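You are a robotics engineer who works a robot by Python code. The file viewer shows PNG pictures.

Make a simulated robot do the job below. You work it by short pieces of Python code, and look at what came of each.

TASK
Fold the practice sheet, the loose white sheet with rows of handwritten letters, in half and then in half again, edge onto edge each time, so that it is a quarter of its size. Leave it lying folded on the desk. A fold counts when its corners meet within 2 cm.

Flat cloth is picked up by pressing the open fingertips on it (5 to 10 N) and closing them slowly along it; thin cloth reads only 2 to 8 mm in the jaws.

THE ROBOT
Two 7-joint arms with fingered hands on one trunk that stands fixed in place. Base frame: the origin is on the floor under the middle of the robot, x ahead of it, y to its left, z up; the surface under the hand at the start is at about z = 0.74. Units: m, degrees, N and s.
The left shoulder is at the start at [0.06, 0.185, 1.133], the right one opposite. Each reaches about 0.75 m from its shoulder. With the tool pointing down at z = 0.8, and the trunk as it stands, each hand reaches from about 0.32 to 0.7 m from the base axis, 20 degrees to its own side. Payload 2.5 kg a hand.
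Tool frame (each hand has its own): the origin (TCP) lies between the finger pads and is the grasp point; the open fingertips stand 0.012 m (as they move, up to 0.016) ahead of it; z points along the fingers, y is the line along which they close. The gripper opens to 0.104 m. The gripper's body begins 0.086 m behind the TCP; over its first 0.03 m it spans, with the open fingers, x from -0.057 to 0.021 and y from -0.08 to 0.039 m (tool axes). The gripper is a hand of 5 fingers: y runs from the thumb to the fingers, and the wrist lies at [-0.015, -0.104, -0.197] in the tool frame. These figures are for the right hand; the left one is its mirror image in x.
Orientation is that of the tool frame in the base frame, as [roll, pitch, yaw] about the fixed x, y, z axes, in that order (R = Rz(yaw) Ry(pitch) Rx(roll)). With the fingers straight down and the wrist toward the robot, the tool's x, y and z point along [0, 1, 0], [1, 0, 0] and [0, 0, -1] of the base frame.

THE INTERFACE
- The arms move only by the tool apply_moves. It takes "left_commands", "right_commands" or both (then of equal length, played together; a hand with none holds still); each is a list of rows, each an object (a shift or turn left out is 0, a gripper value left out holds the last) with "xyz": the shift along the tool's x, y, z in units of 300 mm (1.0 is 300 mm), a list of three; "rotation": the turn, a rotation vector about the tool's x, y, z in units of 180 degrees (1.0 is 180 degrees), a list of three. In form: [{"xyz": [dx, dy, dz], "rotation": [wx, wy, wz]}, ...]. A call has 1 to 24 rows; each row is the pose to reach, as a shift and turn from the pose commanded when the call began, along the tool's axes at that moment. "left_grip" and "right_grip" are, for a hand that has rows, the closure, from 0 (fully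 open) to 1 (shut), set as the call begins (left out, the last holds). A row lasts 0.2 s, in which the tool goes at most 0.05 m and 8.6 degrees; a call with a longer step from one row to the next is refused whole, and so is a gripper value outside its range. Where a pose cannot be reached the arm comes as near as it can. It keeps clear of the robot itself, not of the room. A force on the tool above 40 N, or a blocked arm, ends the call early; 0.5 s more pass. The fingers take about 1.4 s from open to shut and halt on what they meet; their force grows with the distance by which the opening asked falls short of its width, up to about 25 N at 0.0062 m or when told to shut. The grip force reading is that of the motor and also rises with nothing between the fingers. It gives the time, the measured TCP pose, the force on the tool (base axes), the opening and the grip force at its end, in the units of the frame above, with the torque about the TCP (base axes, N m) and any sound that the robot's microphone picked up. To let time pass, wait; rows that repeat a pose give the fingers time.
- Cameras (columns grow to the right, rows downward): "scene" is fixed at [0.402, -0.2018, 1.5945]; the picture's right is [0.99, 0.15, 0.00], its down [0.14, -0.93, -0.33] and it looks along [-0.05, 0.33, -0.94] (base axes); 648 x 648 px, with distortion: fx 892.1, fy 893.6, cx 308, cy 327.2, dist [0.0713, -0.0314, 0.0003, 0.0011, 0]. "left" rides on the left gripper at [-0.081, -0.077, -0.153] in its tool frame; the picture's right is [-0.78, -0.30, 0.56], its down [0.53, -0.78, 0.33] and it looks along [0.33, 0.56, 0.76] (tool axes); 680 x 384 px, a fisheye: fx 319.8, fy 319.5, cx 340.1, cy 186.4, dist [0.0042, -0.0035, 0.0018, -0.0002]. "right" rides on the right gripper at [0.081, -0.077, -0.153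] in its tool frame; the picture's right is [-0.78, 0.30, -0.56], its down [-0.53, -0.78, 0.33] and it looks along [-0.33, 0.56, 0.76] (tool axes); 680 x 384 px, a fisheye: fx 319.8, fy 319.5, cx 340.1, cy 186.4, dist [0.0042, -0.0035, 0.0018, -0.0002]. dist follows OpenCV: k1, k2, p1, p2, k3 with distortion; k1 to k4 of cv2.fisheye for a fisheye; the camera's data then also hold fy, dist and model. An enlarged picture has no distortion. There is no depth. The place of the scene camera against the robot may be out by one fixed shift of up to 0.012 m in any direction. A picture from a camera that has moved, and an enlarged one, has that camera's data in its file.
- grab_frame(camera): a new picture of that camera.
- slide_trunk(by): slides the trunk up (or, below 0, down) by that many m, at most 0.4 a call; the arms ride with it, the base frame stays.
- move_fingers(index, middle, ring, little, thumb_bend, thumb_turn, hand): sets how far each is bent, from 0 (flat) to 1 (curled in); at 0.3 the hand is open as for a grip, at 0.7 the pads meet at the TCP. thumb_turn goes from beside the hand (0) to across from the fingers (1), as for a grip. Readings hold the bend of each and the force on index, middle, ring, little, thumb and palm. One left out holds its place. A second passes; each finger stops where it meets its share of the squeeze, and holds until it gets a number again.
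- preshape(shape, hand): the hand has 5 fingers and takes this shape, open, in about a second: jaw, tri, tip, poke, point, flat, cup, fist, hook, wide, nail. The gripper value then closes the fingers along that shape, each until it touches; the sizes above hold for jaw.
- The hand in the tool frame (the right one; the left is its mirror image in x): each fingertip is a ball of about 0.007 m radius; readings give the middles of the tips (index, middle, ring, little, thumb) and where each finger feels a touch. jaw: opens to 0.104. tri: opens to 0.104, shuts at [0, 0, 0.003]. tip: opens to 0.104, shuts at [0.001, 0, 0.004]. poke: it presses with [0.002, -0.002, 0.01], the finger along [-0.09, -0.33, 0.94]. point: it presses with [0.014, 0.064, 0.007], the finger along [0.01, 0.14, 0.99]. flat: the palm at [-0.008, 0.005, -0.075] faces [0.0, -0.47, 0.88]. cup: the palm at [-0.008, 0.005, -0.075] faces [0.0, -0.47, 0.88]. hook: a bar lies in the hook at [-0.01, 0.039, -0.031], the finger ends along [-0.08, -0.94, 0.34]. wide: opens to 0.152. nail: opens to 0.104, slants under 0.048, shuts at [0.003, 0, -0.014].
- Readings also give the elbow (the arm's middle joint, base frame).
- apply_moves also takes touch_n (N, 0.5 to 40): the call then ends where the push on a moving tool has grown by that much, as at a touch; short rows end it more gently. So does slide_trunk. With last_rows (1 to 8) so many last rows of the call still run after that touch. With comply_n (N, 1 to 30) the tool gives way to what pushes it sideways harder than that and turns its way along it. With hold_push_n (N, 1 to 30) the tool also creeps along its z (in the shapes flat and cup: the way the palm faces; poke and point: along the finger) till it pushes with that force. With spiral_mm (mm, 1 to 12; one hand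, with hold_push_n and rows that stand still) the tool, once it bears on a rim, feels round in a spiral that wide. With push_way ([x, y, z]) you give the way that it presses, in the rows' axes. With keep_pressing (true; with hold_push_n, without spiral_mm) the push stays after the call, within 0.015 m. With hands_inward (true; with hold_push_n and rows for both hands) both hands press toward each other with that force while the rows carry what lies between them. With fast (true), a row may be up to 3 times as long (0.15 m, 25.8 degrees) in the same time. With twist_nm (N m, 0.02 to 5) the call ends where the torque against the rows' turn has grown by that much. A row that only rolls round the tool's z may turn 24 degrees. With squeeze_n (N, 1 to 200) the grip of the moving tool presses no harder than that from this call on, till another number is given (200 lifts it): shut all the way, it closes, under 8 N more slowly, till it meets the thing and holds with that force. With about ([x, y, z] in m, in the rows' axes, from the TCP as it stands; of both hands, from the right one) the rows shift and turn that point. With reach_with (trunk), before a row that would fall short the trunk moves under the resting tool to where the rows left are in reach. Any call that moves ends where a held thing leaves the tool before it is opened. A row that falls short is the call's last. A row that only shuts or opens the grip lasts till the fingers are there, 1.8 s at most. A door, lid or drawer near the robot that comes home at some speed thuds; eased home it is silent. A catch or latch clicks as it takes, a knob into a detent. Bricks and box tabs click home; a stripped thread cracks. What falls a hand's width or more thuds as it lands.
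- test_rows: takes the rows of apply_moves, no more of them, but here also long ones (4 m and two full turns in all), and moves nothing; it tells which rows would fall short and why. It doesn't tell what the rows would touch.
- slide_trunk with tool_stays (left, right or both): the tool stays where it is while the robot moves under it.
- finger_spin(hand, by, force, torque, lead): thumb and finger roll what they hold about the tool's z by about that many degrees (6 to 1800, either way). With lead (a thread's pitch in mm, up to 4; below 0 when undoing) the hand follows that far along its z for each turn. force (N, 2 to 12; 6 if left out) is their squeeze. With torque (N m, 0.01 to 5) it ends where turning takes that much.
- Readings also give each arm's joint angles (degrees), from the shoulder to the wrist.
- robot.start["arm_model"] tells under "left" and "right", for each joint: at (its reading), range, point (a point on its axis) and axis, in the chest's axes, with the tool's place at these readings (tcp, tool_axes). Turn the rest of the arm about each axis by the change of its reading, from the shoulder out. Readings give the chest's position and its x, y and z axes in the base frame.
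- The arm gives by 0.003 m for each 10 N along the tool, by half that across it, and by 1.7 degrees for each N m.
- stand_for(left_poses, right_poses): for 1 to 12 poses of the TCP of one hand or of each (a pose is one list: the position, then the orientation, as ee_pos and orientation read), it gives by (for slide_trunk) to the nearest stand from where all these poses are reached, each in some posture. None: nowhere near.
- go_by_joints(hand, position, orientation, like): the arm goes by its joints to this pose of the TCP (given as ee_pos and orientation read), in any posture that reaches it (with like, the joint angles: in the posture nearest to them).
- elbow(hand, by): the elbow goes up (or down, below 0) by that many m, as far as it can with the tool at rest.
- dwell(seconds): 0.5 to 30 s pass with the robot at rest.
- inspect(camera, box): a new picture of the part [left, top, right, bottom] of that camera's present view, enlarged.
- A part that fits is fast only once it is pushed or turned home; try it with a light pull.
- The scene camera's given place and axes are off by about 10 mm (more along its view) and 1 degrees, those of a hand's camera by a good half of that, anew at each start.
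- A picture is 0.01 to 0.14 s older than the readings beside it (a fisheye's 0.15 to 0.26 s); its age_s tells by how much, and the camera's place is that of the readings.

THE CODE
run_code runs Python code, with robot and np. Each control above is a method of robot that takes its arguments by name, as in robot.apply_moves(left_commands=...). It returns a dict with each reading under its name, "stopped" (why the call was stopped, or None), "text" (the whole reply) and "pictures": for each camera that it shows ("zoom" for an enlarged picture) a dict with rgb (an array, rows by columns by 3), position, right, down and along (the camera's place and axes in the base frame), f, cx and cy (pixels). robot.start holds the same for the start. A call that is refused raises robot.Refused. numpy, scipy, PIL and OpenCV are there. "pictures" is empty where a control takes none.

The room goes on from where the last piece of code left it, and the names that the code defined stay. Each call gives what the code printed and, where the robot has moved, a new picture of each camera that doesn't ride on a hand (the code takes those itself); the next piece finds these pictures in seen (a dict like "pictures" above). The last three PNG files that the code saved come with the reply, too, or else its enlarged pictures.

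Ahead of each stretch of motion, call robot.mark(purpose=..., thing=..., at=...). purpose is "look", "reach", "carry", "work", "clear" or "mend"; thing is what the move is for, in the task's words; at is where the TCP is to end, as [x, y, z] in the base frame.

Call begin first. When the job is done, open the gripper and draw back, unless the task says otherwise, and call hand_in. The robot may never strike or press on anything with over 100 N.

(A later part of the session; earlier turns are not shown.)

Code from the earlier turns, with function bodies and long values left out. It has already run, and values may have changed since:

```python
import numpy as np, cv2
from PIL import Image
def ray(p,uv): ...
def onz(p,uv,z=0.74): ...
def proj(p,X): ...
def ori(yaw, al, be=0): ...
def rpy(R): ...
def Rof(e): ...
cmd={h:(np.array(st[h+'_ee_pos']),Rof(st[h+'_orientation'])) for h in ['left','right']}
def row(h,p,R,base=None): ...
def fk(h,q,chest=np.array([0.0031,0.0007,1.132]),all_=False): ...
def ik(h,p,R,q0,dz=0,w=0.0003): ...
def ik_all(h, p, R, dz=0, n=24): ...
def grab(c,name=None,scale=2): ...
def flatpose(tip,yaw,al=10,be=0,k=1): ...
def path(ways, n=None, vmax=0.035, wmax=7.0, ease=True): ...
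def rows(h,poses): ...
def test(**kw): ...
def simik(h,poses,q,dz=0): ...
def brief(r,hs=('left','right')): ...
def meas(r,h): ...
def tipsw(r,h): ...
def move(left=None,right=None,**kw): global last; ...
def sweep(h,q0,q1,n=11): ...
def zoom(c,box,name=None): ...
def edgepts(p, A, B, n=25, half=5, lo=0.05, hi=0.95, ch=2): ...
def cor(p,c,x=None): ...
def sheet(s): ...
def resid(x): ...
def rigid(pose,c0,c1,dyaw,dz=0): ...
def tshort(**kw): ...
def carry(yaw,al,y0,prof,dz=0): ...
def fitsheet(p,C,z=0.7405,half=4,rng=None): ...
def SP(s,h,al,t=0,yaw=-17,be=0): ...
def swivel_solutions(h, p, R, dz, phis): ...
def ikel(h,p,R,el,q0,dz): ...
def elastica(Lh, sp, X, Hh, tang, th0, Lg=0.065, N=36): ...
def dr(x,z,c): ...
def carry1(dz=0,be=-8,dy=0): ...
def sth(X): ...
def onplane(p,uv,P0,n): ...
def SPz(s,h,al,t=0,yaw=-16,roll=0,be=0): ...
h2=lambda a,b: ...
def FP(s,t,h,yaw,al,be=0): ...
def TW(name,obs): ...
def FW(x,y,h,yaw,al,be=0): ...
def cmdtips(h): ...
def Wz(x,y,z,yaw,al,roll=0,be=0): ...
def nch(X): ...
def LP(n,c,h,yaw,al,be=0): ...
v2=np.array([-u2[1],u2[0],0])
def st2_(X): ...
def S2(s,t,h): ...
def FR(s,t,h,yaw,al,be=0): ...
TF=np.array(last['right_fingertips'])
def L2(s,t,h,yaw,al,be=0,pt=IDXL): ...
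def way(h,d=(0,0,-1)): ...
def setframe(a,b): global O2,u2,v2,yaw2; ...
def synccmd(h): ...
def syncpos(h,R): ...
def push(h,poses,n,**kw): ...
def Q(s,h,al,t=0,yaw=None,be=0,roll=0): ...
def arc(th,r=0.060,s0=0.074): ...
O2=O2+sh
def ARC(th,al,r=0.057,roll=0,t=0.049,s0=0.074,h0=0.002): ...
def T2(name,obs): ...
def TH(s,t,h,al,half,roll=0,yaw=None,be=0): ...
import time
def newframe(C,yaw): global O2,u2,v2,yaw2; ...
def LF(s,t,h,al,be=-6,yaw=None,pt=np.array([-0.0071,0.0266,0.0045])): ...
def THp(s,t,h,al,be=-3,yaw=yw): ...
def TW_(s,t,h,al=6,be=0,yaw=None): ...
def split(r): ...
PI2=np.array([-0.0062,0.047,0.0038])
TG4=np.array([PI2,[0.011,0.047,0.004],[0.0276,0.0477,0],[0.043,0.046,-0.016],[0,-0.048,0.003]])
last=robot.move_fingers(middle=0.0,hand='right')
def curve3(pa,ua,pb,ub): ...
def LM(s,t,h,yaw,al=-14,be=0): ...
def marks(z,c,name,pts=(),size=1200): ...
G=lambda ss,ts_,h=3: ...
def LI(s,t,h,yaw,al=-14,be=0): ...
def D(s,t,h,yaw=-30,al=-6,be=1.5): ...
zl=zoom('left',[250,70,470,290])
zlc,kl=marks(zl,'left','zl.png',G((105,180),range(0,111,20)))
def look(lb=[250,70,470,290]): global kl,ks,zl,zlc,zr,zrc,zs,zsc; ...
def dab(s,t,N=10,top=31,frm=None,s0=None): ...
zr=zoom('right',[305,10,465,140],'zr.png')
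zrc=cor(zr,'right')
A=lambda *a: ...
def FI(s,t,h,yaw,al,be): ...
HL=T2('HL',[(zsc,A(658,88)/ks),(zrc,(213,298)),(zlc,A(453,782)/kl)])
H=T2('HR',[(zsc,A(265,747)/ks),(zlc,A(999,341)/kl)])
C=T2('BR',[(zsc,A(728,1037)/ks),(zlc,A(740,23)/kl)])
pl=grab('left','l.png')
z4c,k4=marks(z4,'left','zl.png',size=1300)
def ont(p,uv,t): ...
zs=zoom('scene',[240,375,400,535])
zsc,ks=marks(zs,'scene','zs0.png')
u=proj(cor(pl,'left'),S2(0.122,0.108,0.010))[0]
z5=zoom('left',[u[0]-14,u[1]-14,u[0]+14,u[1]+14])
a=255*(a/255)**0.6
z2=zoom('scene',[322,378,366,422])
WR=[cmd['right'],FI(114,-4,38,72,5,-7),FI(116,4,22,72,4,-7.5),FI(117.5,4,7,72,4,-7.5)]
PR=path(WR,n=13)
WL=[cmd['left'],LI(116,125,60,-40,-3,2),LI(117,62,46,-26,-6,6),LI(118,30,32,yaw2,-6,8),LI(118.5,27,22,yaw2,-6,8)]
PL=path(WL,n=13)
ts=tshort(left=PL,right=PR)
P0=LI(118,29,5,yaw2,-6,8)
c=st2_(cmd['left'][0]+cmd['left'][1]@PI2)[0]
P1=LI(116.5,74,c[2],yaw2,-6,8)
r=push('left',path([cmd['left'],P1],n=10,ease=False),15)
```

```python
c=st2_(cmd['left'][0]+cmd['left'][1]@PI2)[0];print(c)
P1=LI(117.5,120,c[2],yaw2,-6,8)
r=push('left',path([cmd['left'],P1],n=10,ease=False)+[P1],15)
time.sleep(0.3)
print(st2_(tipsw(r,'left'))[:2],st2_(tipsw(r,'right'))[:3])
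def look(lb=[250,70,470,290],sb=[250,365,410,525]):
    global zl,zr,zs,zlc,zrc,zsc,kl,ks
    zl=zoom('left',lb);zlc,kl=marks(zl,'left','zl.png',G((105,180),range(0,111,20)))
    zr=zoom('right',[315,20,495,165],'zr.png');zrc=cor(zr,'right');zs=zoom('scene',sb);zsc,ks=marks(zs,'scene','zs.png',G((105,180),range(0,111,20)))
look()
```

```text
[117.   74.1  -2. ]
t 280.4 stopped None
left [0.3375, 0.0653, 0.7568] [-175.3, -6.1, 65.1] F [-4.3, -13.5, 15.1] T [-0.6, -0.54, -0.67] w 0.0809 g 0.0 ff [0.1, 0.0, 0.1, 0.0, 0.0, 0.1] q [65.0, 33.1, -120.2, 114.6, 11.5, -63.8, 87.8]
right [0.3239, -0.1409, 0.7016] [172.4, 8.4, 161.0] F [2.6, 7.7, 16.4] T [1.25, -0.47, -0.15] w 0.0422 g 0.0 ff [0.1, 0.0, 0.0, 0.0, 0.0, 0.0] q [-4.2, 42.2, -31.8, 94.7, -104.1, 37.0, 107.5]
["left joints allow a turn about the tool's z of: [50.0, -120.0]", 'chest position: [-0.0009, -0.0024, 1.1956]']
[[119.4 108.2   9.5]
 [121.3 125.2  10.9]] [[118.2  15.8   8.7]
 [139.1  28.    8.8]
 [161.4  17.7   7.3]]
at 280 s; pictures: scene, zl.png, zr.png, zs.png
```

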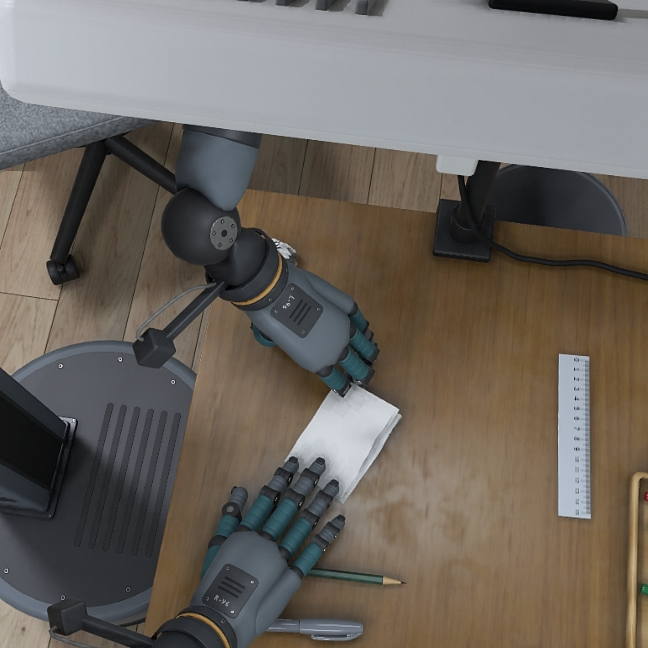

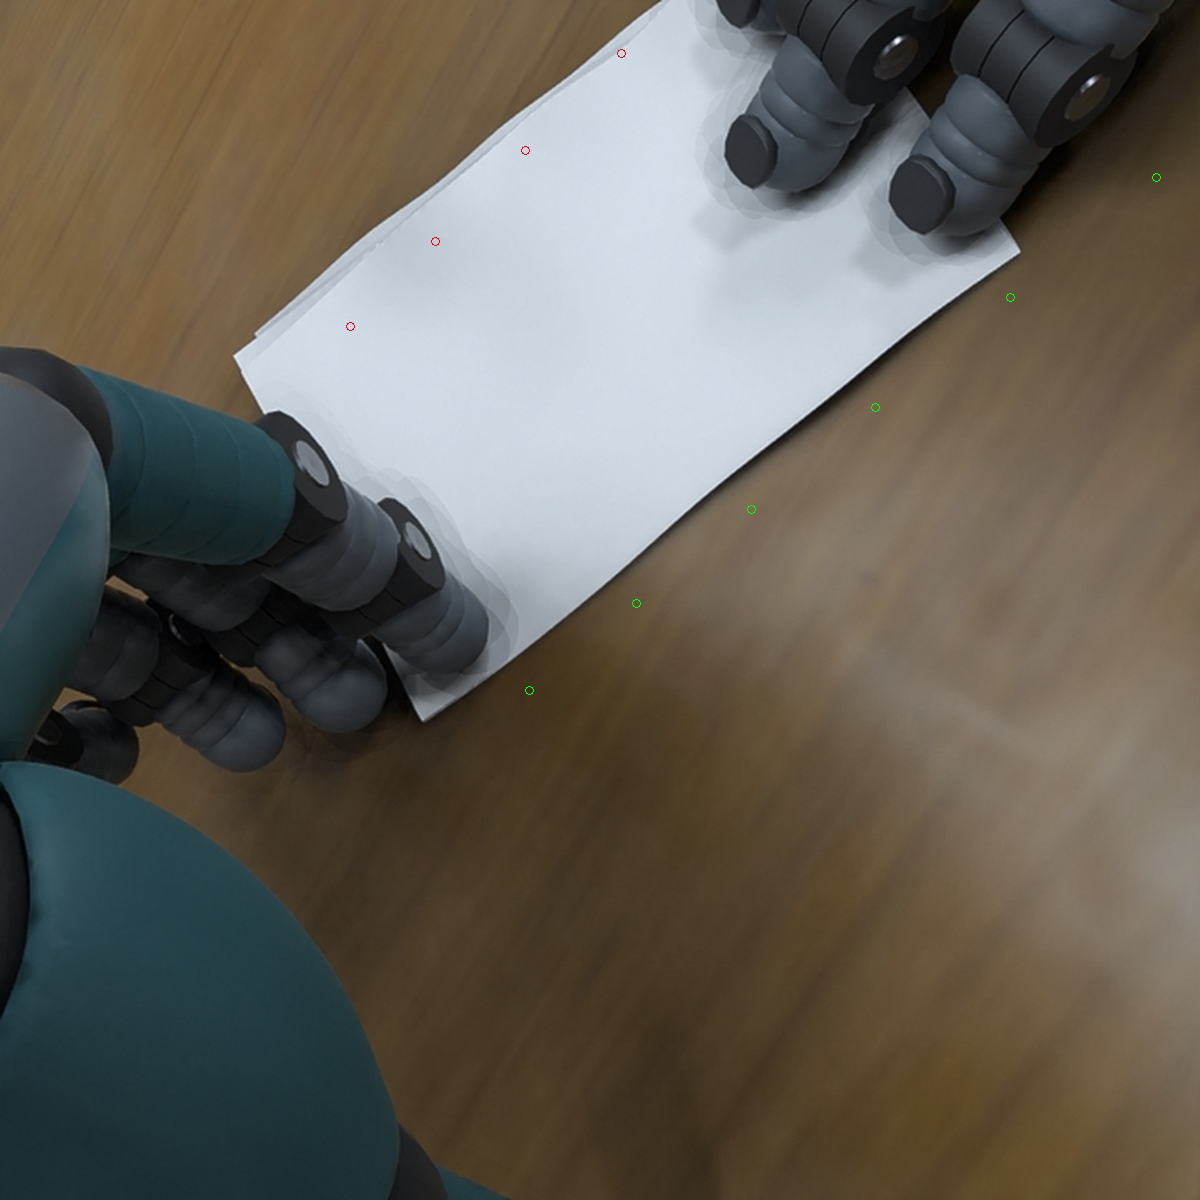

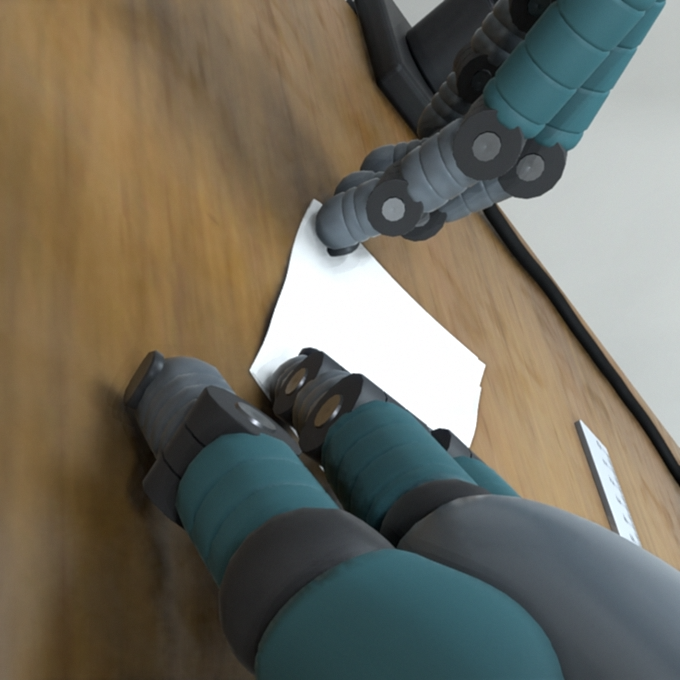

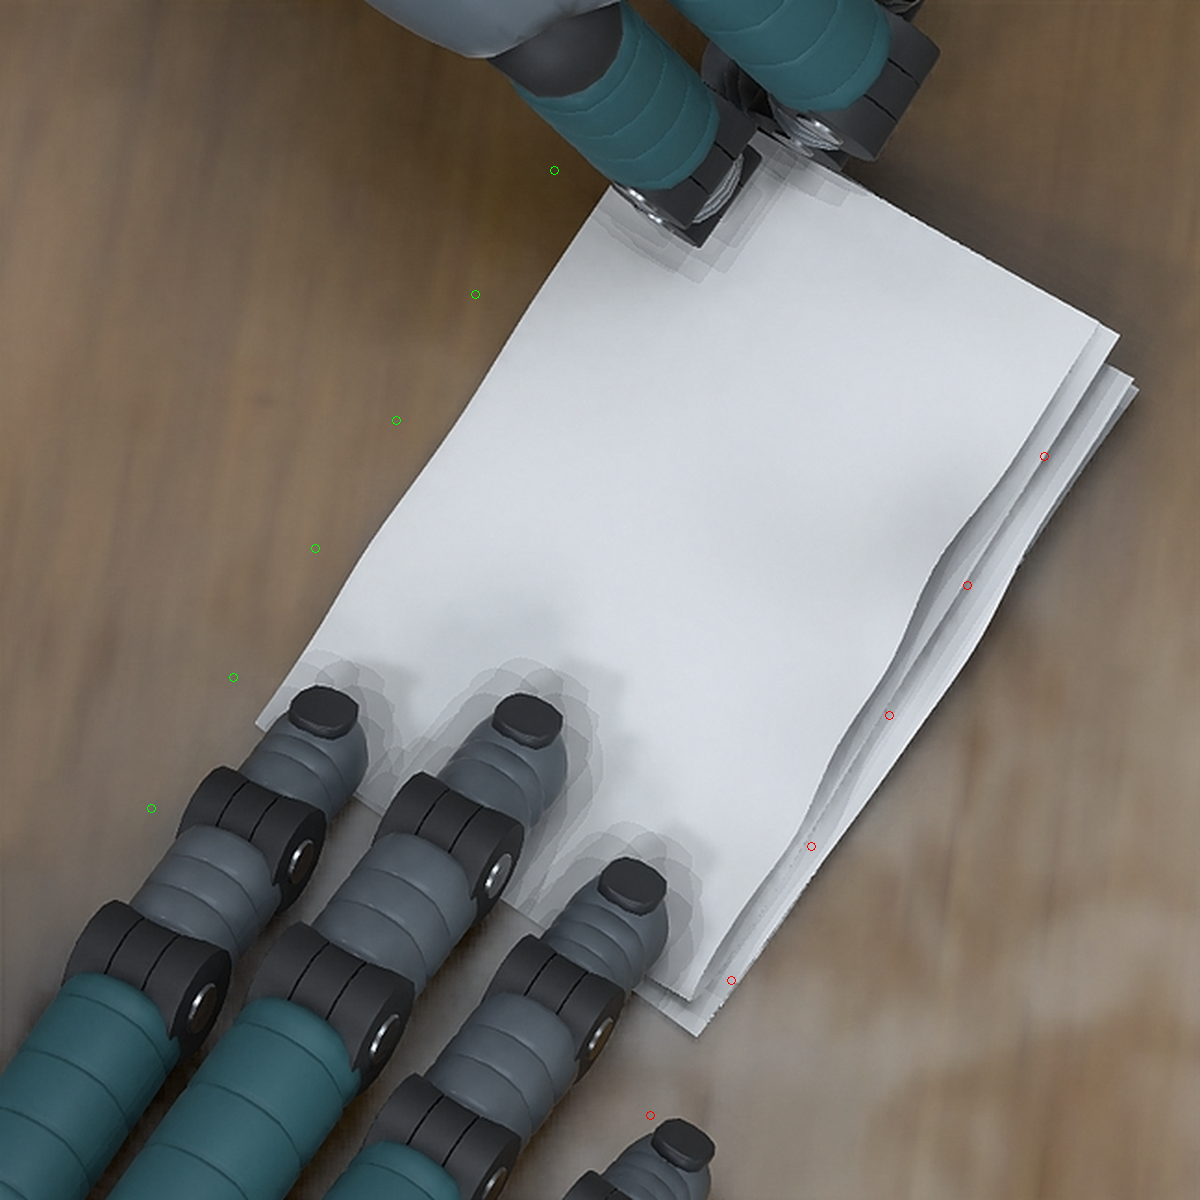

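```python
W=[cmd['left'],LI(118.5,111,5,yaw2,-6,8),LI(119,109,14,yaw2,-6,8),LI(115,116,38,yaw2,-6,8)]
PL=W[1:3]+path(W[2:],n=3)
robot.mark(purpose='clear',thing='practice sheet',at=[float(x) for x in W[-1][0]])
r=move(left=PL)
if r['stopped']:
    syncpos('left',W[-1][1]);r=move(left=path([cmd['left'],W[-1]],n=3))
Rr=ori(72,4,-7.5);syncpos('right',Rr);print(st2_(cmd['right'][0]+Rr@TF[0]),st2_(tipsw(last,'right'))[0])
W=[FI(119,14,10,72,4,-7.5),FI(118,13,26,72,4,-7.5),FI(116,6,42,72,6,-7),FI(116,-20,44,72,8,-6)]
PR=[W[0]]+path(W,n=6)
r=move(right=PR)
if r['stopped']:
    syncpos('right',Rr);r=move(right=path([cmd['right']]+W[2:],n=5))
time.sleep(0.8)
look([260,20,500,260])
```

```text
t 282.6 stopped None
left [0.3348, 0.074, 0.7866] [-173.3, -7.7, 66.9] F [-0.2, -0.5, -0.2] T [0.01, 0.02, -0.02] w 0.0804 g 0.1 ff [0.1, 0.0, 0.0, 0.0, 0.0, 0.1] q [68.6, 34.8, -117.8, 120.9, 18.2, -70.4, 85.5]
right [0.3242, -0.1414, 0.7015] [172.3, 8.3, 161.1] F [0.6, 3.5, 16.2] T [1.48, -0.51, -0.03] w 0.0418 g 0.1 ff [0.1, 0.1, 0.1, 0.0, 0.0, 0.0] q [-4.4, 42.6, -31.6, 94.6, -103.0, 36.9, 106.4]
["left joints allow a turn about the tool's z of: [50.0, -100.0]", 'chest position: [0.0023, 0.0008, 1.1964]']
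[[118.2   3.8 -19.6]] [117.4  15.6   7.9]
t 283.6 stopped stopped in row 4 (right hand): the held thing left the tool; the commanded pose is now the measured one
left [0.3337, 0.0733, 0.7879] [-173.3, -7.7, 66.9] F [0.1, -0.3, -0.9] T [0.02, 0.03, 0.03] w 0.0804 g 0.0 ff [0.0, 0.1, 0.0, 0.0, 0.0, 0.0] q [68.6, 34.8, -117.8, 121.2, 18.1, -70.7, 85.6]
right [0.3235, -0.1379, 0.7248] [175.5, 7.8, 161.8] F [0.6, -1.2, -0.6] T [0.0, -0.01, 0.01] w 0.039 g 0.0 ff [0.0, 0.0, 0.1, 0.0, 0.0, 0.1] q [-4.0, 44.6, -31.1, 102.7, -113.1, 41.7, 119.8]
["right joints allow a turn about the tool's z of: [60.0, -250.0]", 'chest position: [0.0027, -0.0006, 1.1966]', 'stopped in row 4 (right hand): the held thing left the tool; the commanded pose is now the measured one']
t 284.9 stopped None
left [0.3336, 0.0729, 0.7877] [-173.3, -7.7, 66.9] F [0.1, 0.7, 0.4] T [0.0, -0.03, -0.02] w 0.0804 g 0.0 ff [0.1, 0.0, 0.0, 0.0, 0.0, 0.1] q [68.6, 34.8, -117.8, 121.1, 18.1, -70.6, 85.6]
right [0.3093, -0.1682, 0.746] [171.3, 6.2, 161.8] F [0.7, 0.0, 0.4] T [0.01, 0.03, -0.01] w 0.039 g 0.1 ff [0.0, 0.1, 0.1, 0.0, 0.0, 0.1] q [-9.9, 52.0, -25.4, 104.2, -95.8, 39.9, 108.0]
["right joints allow a turn about the tool's z of: [70.0, -240.0]", 'chest position: [0.0025, -0.001, 1.1966]']
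at 285 s; pictures: scene, zl.png, zr.png, zs.png
```

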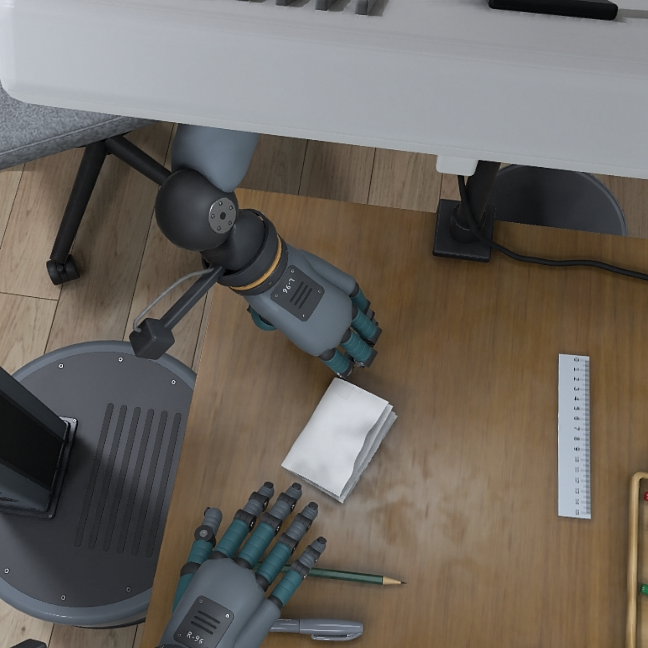

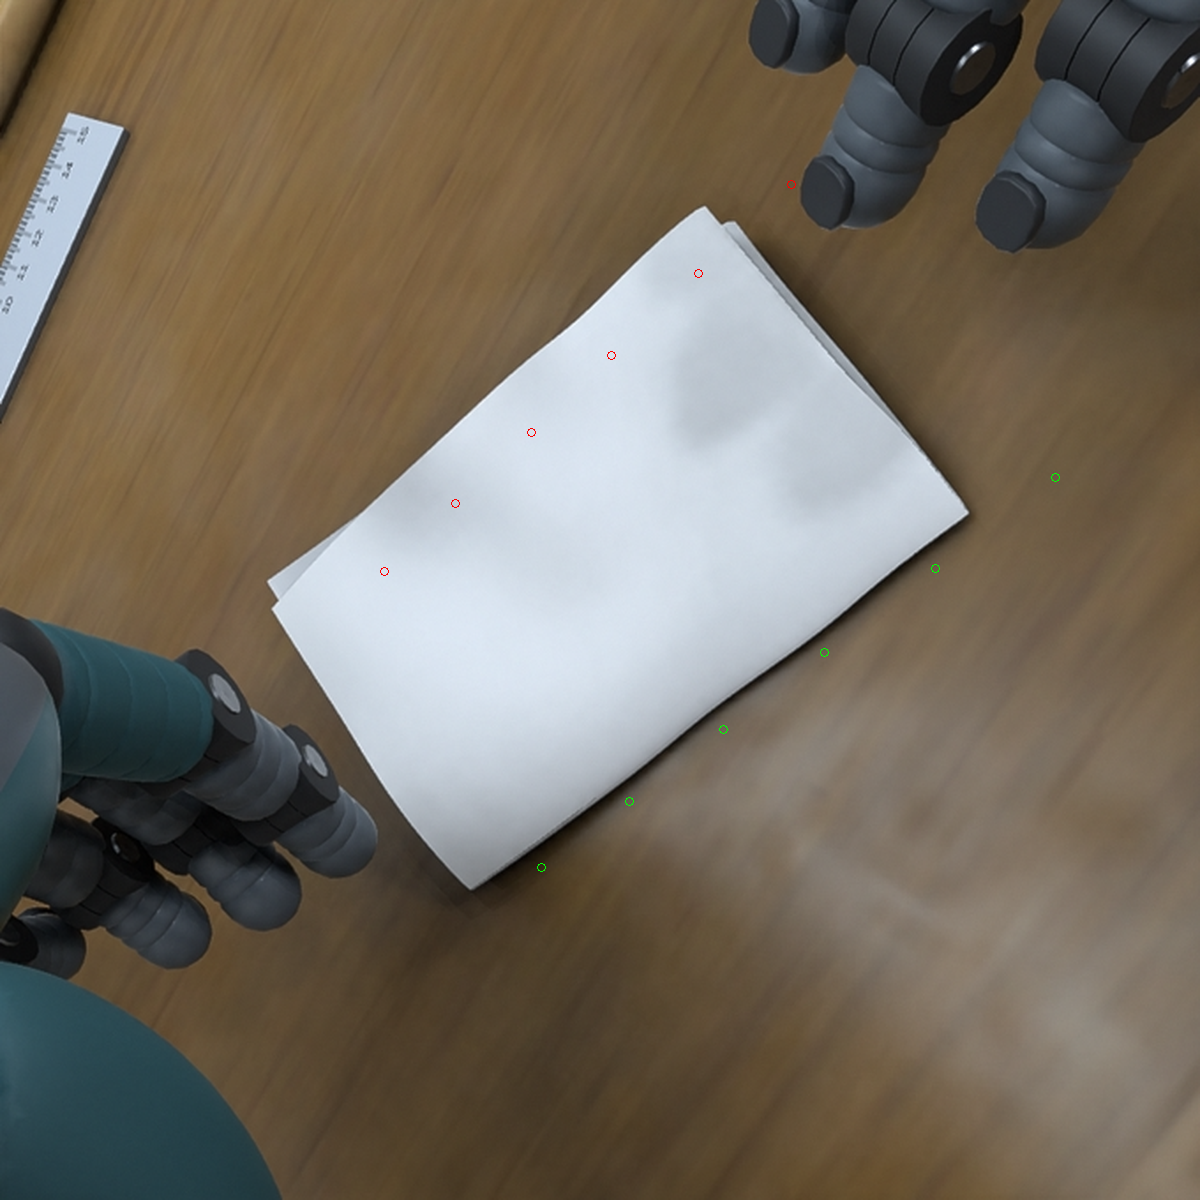

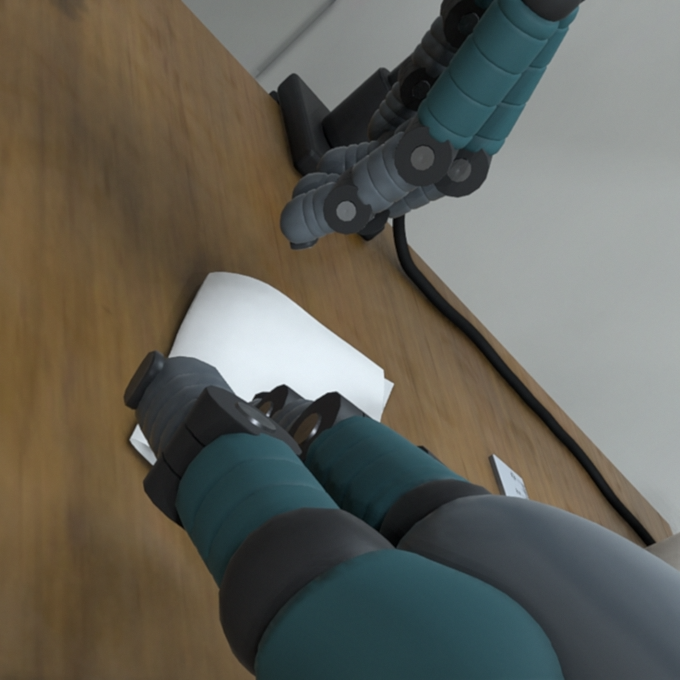

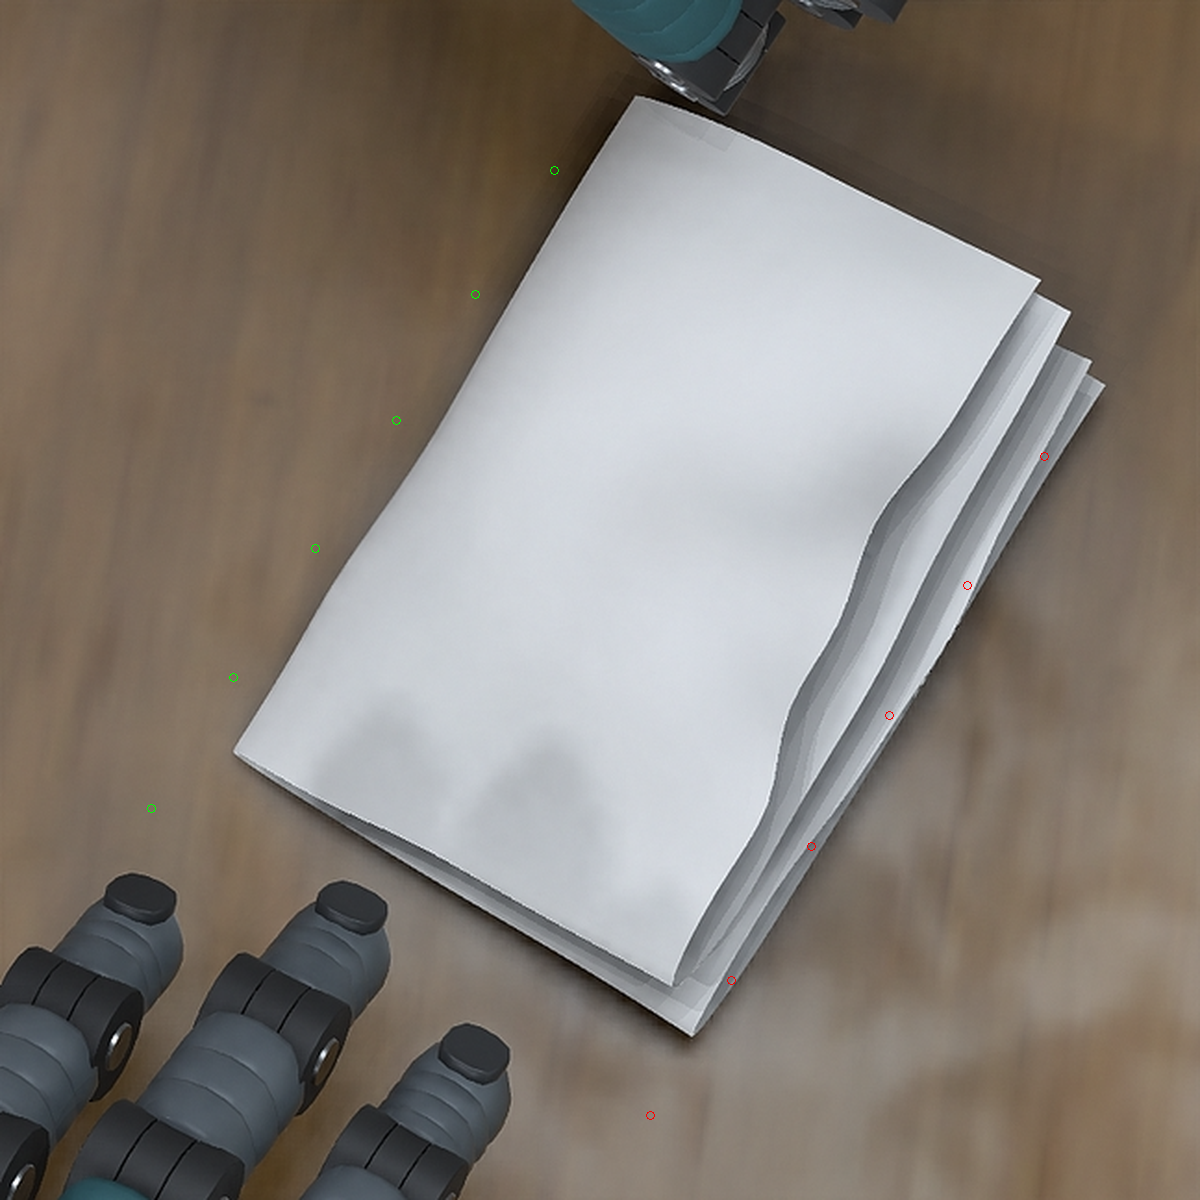

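```python
T2('L4',[(zsc,A(1041,280)/ks),(zrc,(384,370)),(zlc,A(272,609)/kl)])
T2('L3',[(zsc,A(1071,313)/ks),(zrc,(394,384)),(zlc,A(267,581)/kl)])
HL=T2('HL',[(zsc,A(636,96)/ks),(zrc,(210,273)),(zlc,A(472,889)/kl)])
H=T2('HR',[(zsc,A(234,752)/ks),(zlc,A(969,513)/kl)])
C=T2('BR',[(zsc,A(693,1036)/ks),(zlc,A(733,222)/kl)])
T2('TR',[(zsc,A(676,987)/ks),(zlc,A(705,207)/kl)])
for z in (2,7,14): print(z,st2_(onz(zsc,A((1105,385),(1092,361))/ks,0.7392+z/1e3)).tolist())
print('L4 left edge',curve3(zlc,A((272,609),(310,665),(350,730),(390,795),(430,845),(472,889))/kl,zrc,A((384,370),(350,347),(310,317),(280,292),(255,279),(230,273),(210,273))))
print('L4 far',curve3(zsc,A((676,980),(715,897),(762,815),(782,735),(815,662),(848,600),(875,525),(935,447),(985,365),(1041,280))/ks,zlc,A((705,207),(650,250),(580,318),(510,375),(440,437),(370,503),(320,555),(272,609))/kl))
```

```text
L4 [169.5 112.9  30.6] [0.5 0.6 0.8]
L3 [174.9 111.   31. ] [0.5 0.6 0.6]
HL [108.9 113.2   6.8] [0.7 0.6 0.9]
HR [109.9  11.8   1.4] [0.2 0.2]
BR [179.7  10.7   6.8] [0.1 0.1]
TR [175.6  12.9  19.1] [0.2 0.2]
2 [[181.9, 112.8, 2.0], [178.9, 114.8, 2.0]]
7 [[182.3, 111.5, 7.0], [179.2, 113.4, 7.0]]
14 [[182.7, 109.6, 14.0], [179.7, 111.5, 14.0]]
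L4 left edge [[168.  112.   31.2   0.1]
 [154.9 111.7  27.5   0.1]
 [140.4 111.9  23.8   0. ]
 [126.1 111.9  20.7   0.1]
 [115.8 111.7  15.4   0.1]
 [108.1 112.    7.7   0.7]]
L4 far [[175.2  13.9  19.6   0.2]
 [174.2  24.7  22.3   0.1]
 [174.   36.7  22.6   0. ]
 [171.3  45.9  26.7   0.1]
 [170.3  55.7  28.9   0.1]
 [169.9  64.5  30.1   0.2]
 [168.2  73.8  32.4   0.2]
 [169.4  86.9  31.3   0.2]
 [169.5  99.5  30.8   0.1]
 [169.9 113.2  29.2   0.3]]
at 285 s; pictures: none, as the robot has not moved
```

```python
newframe(C,yaw2-1.0);print(yaw2,st2_(np.array([H,HL])))
WR=[cmd['right'],FI(113,-4,38,72,5,-7),FI(115,7,22,72,4,-7.5),FI(116.5,7,7,72,4,-7.5)]
PR=path(WR,n=9)
WL=[cmd['left'],LI(112,70,40,yaw2,-6,8),LI(112,38,32,yaw2,-6,8),LI(112,33,22,yaw2,-6,8)]
PL=path(WL,n=9)
ts=tshort(left=PL,right=PR);print(ts)
if ts.startswith('every'):
    robot.mark(purpose='work',thing='second fold of the practice sheet',at=[float(x) for x in PL[-1][0]])
    r=move(left=PL,right=PR)
    r=push('right',path([WR[-1],FI(116,2,7,72,4,-7.5)],n=8,ease=False),18,keep_pressing=True)
    time.sleep(0.4)
    print(st2_(tipsw(r,'right')),st2_(tipsw(r,'left'))[:2])
    look()
```

```text
-23.643775489883264 [[110.2  -0.1   1.4]
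 [107.4 101.2   6.8]]
every row is in reach
t 287.5 stopped None
left [0.3035, 0.0096, 0.7732] [-173.2, -7.9, 65.8] F [-0.6, 0.1, 0.3] T [-0.01, -0.01, 0.01] w 0.0804 g 0.2 ff [0.0, 0.0, 0.1, 0.0, 0.0, 0.1] q [62.0, 20.7, -116.2, 116.3, 17.2, -79.5, 89.7]
right [0.3261, -0.133, 0.7175] [175.0, 7.7, 161.9] F [0.2, 0.9, 1.4] T [0.19, -0.02, 0.0] w 0.0393 g 0.0 ff [0.1, 0.0, 0.0, 0.0, 0.0, 0.0] q [-3.3, 42.8, -32.1, 100.3, -112.9, 40.9, 118.2]
["left joints allow a turn about the tool's z of: [60.0, -100.0]", "right joints allow a turn about the tool's z of: [60.0, -180.0]", 'chest position: [0.0024, -0.001, 1.1965]']
t 289.6 stopped None
left [0.3057, 0.0097, 0.773] [-173.2, -7.9, 65.8] F [0.3, 0.0, -1.0] T [-0.01, 0.0, 0.0] w 0.0804 g 0.0 ff [0.0, 0.0, 0.0, 0.1, 0.0, 0.1] q [62.2, 20.8, -116.0, 116.2, 17.4, -79.2, 89.5]
right [0.3269, -0.1335, 0.7049] [172.2, 8.0, 161.2] F [-2.1, -3.2, 14.9] T [1.47, -0.44, 0.06] w 0.0408 g 0.0 ff [0.0, 0.1, 0.0, 0.0, 0.1, 0.1] q [-3.9, 42.0, -32.0, 95.7, -105.3, 37.7, 109.2]
["right joints allow a turn about the tool's z of: [60.0, -160.0]", 'chest position: [-0.0001, -0.0018, 1.196]']
[[117.1   9.9   7.9]
 [139.8  22.8   7.1]
 [161.6  12.9   8. ]
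 [184.6 -11.2  20.1]
 [ 91.6 -38.4  13.7]] [[112.3  33.8  23.5]
 [112.3  50.8  25.8]]
at 290 s; pictures: scene, zl.png, zr.png, zs.png
```

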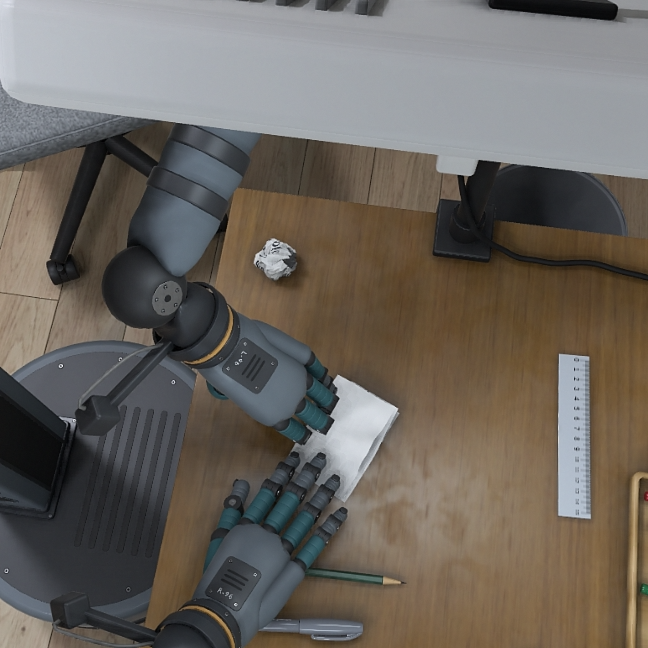

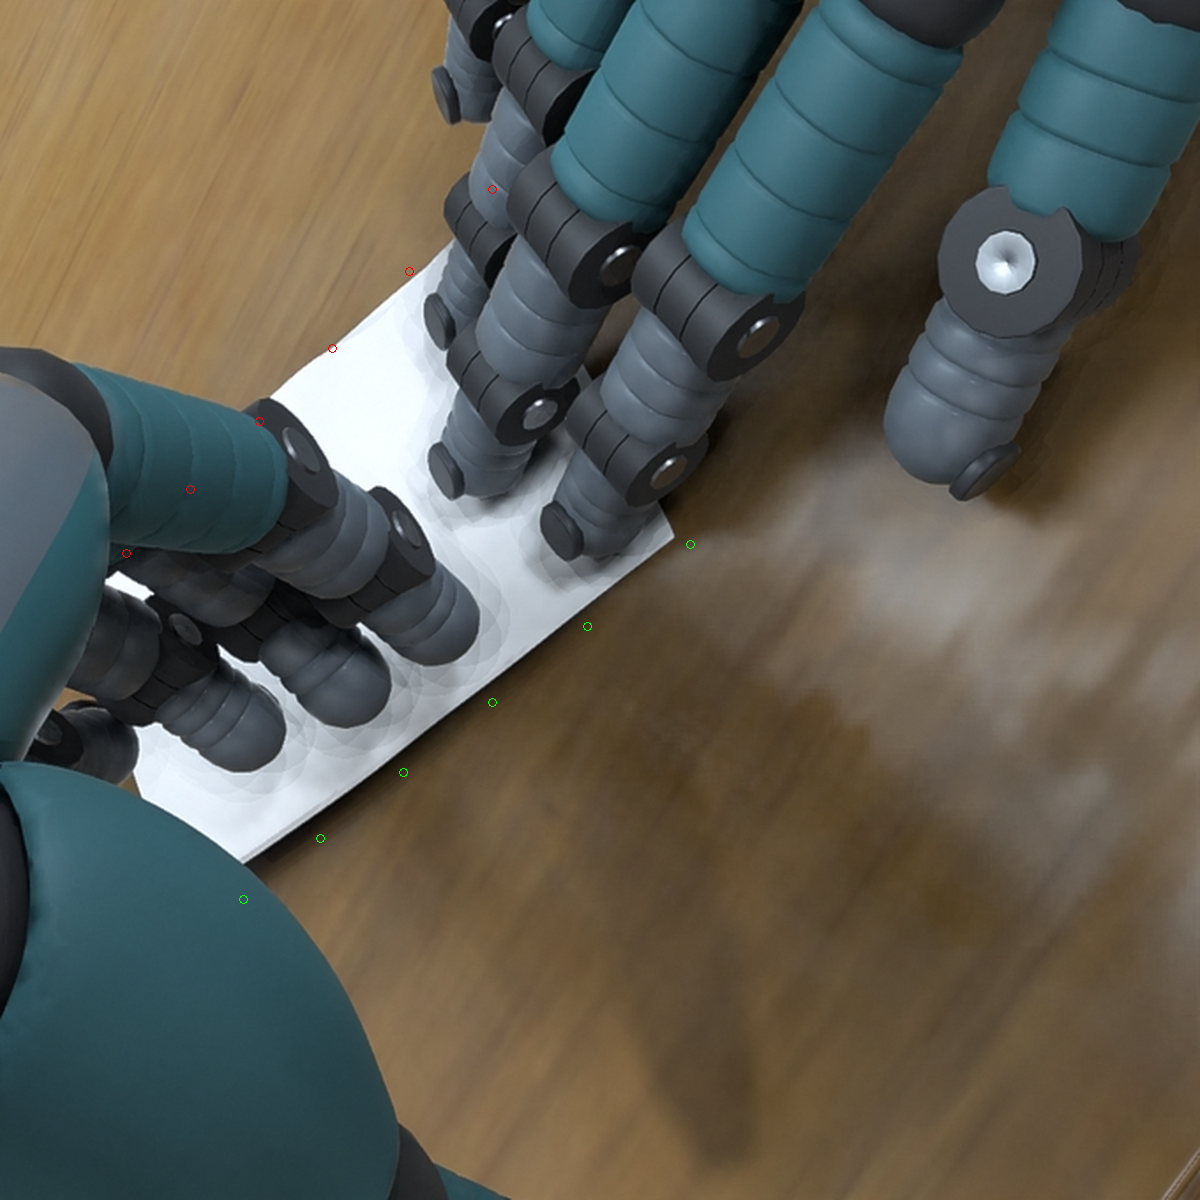

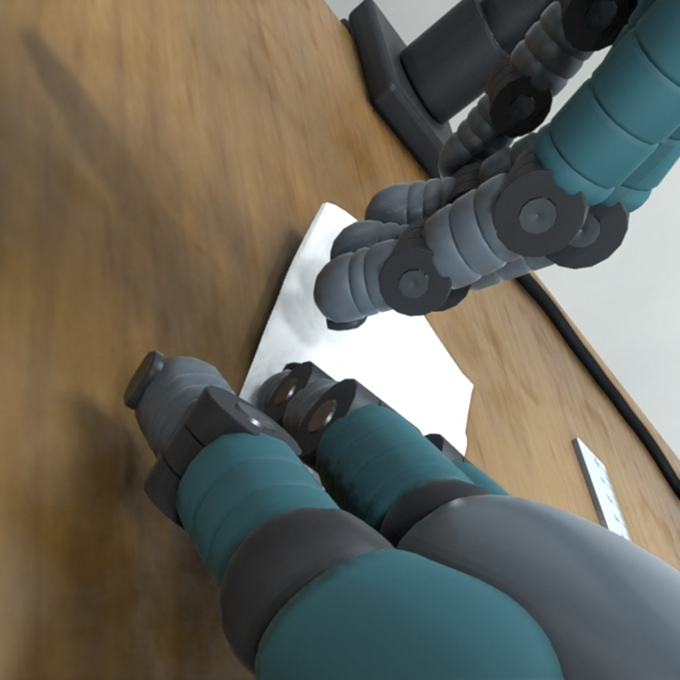

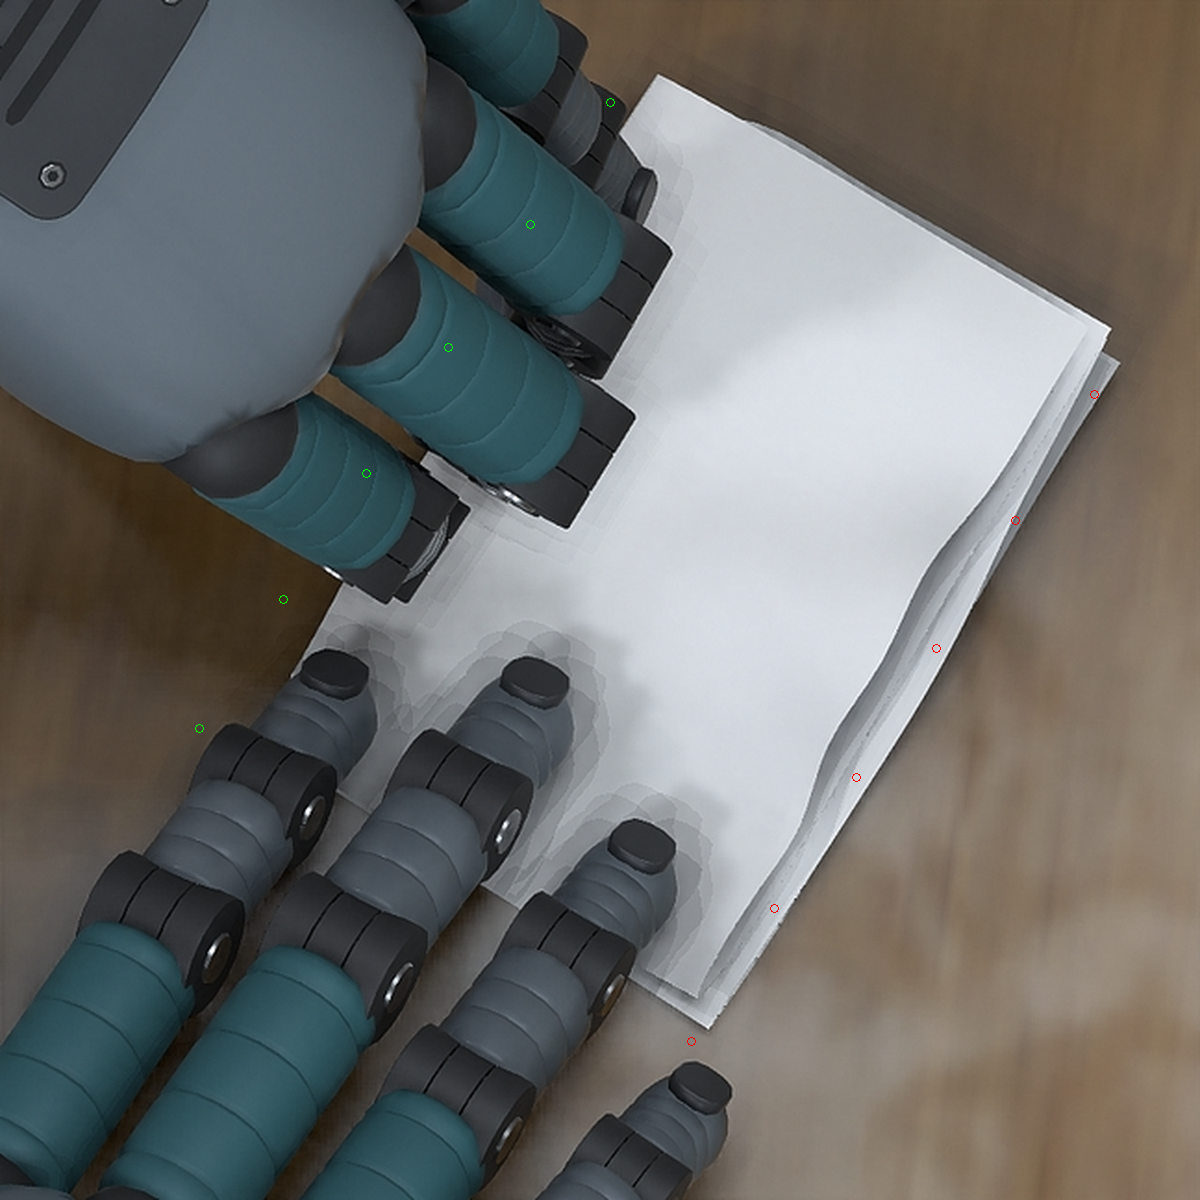

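```python
P0=LI(111,32,5,yaw2,-6,8)
robot.mark(purpose='work',thing='second fold of the practice sheet',at=[float(x) for x in LI(112,100,6,yaw2,-6,8)[0]])
r=move(left=path([cmd['left'],P0],n=3,ease=False))
r=push('left',[P0]*4,18)
print(st2_(tipsw(r,'left'))[:2])
c=st2_(cmd['left'][0]+cmd['left'][1]@PI2)[0];print(c)
P1=LI(109.5,76,c[2],yaw2,-6,8)
r=push('left',path([cmd['left'],P1],n=18,ease=False),18)
time.sleep(0.3)
print(st2_(tipsw(r,'left'))[:2],st2_(tipsw(r,'right'))[:3])
look()
```

```text
t 290.7 stopped None
left [0.3032, 0.008, 0.758] [-173.7, -7.8, 65.9] F [-0.5, 1.0, 4.8] T [-0.09, -0.2, 0.01] w 0.0796 g 0.1 ff [0.1, 0.0, 0.0, 0.1, 0.1, 0.0] q [60.0, 20.3, -116.9, 113.4, 14.7, -77.6, 90.0]
right [0.3261, -0.1343, 0.703] [171.9, 8.0, 161.2] F [-2.1, -3.9, 16.6] T [1.79, -0.6, 0.16] w 0.0413 g 0.1 ff [0.0, 0.2, 0.0, 0.1, 0.0, 0.1] q [-3.8, 41.8, -32.0, 95.0, -104.3, 37.4, 107.9]
["left joints allow a turn about the tool's z of: [60.0, -110.0]", 'chest position: [0.0004, -0.0011, 1.1963]']
t 292.1 stopped None
left [0.3027, 0.0069, 0.757] [-175.7, -7.7, 66.7] F [-5.1, 2.4, 20.9] T [-0.38, -0.77, 0.06] w 0.0836 g 0.1 ff [0.9, 0.1, 0.1, 0.0, 0.0, 0.0] q [58.9, 20.4, -117.2, 113.2, 11.8, -77.9, 91.3]
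right [0.3258, -0.1344, 0.7029] [171.7, 8.3, 160.9] F [-0.9, -3.7, 16.9] T [1.73, -0.51, 0.0] w 0.0413 g 0.1 ff [0.1, 0.1, 0.0, 0.0, 0.0, 0.1] q [-3.8, 41.5, -32.0, 94.3, -103.5, 37.1, 107.0]
["left joints allow a turn about the tool's z of: [60.0, -110.0]", 'chest position: [-0.0025, -0.0009, 1.1974]']
[[108.3  30.6   9. ]
 [111.8  48.1  11.9]]
[111.   33.1  -1.2]
t 296.2 stopped None
left [0.3214, 0.0417, 0.7536] [-175.9, -7.2, 65.7] F [-2.1, -5.0, 18.6] T [-0.48, -0.79, -0.29] w 0.08 g 0.1 ff [20.0, 0.1, 0.1, 0.1, 0.1, 0.0] q [60.7, 28.7, -117.9, 114.8, 9.6, -70.8, 88.7]
right [0.329, -0.132, 0.6993] [171.5, 8.4, 160.5] F [2.7, 3.6, 17.2] T [1.56, -0.49, -0.16] w 0.0419 g 0.2 ff [0.2, 0.0, 0.0, 0.0, 0.6, 0.1] q [-3.6, 40.6, -32.2, 93.8, -104.4, 36.7, 107.3]
["left joints allow a turn about the tool's z of: [60.0, -110.0]", 'chest position: [0.0007, -0.002, 1.1971]']
[[111.2  74.7   7. ]
 [113.5  86.2   8.4]] [[119.5  13.7   6.7]
 [142.8  26.5   8.6]
 [164.5  15.1   7.2]]
at 296 s; pictures: scene, zl.png, zr.png, zs.png
```

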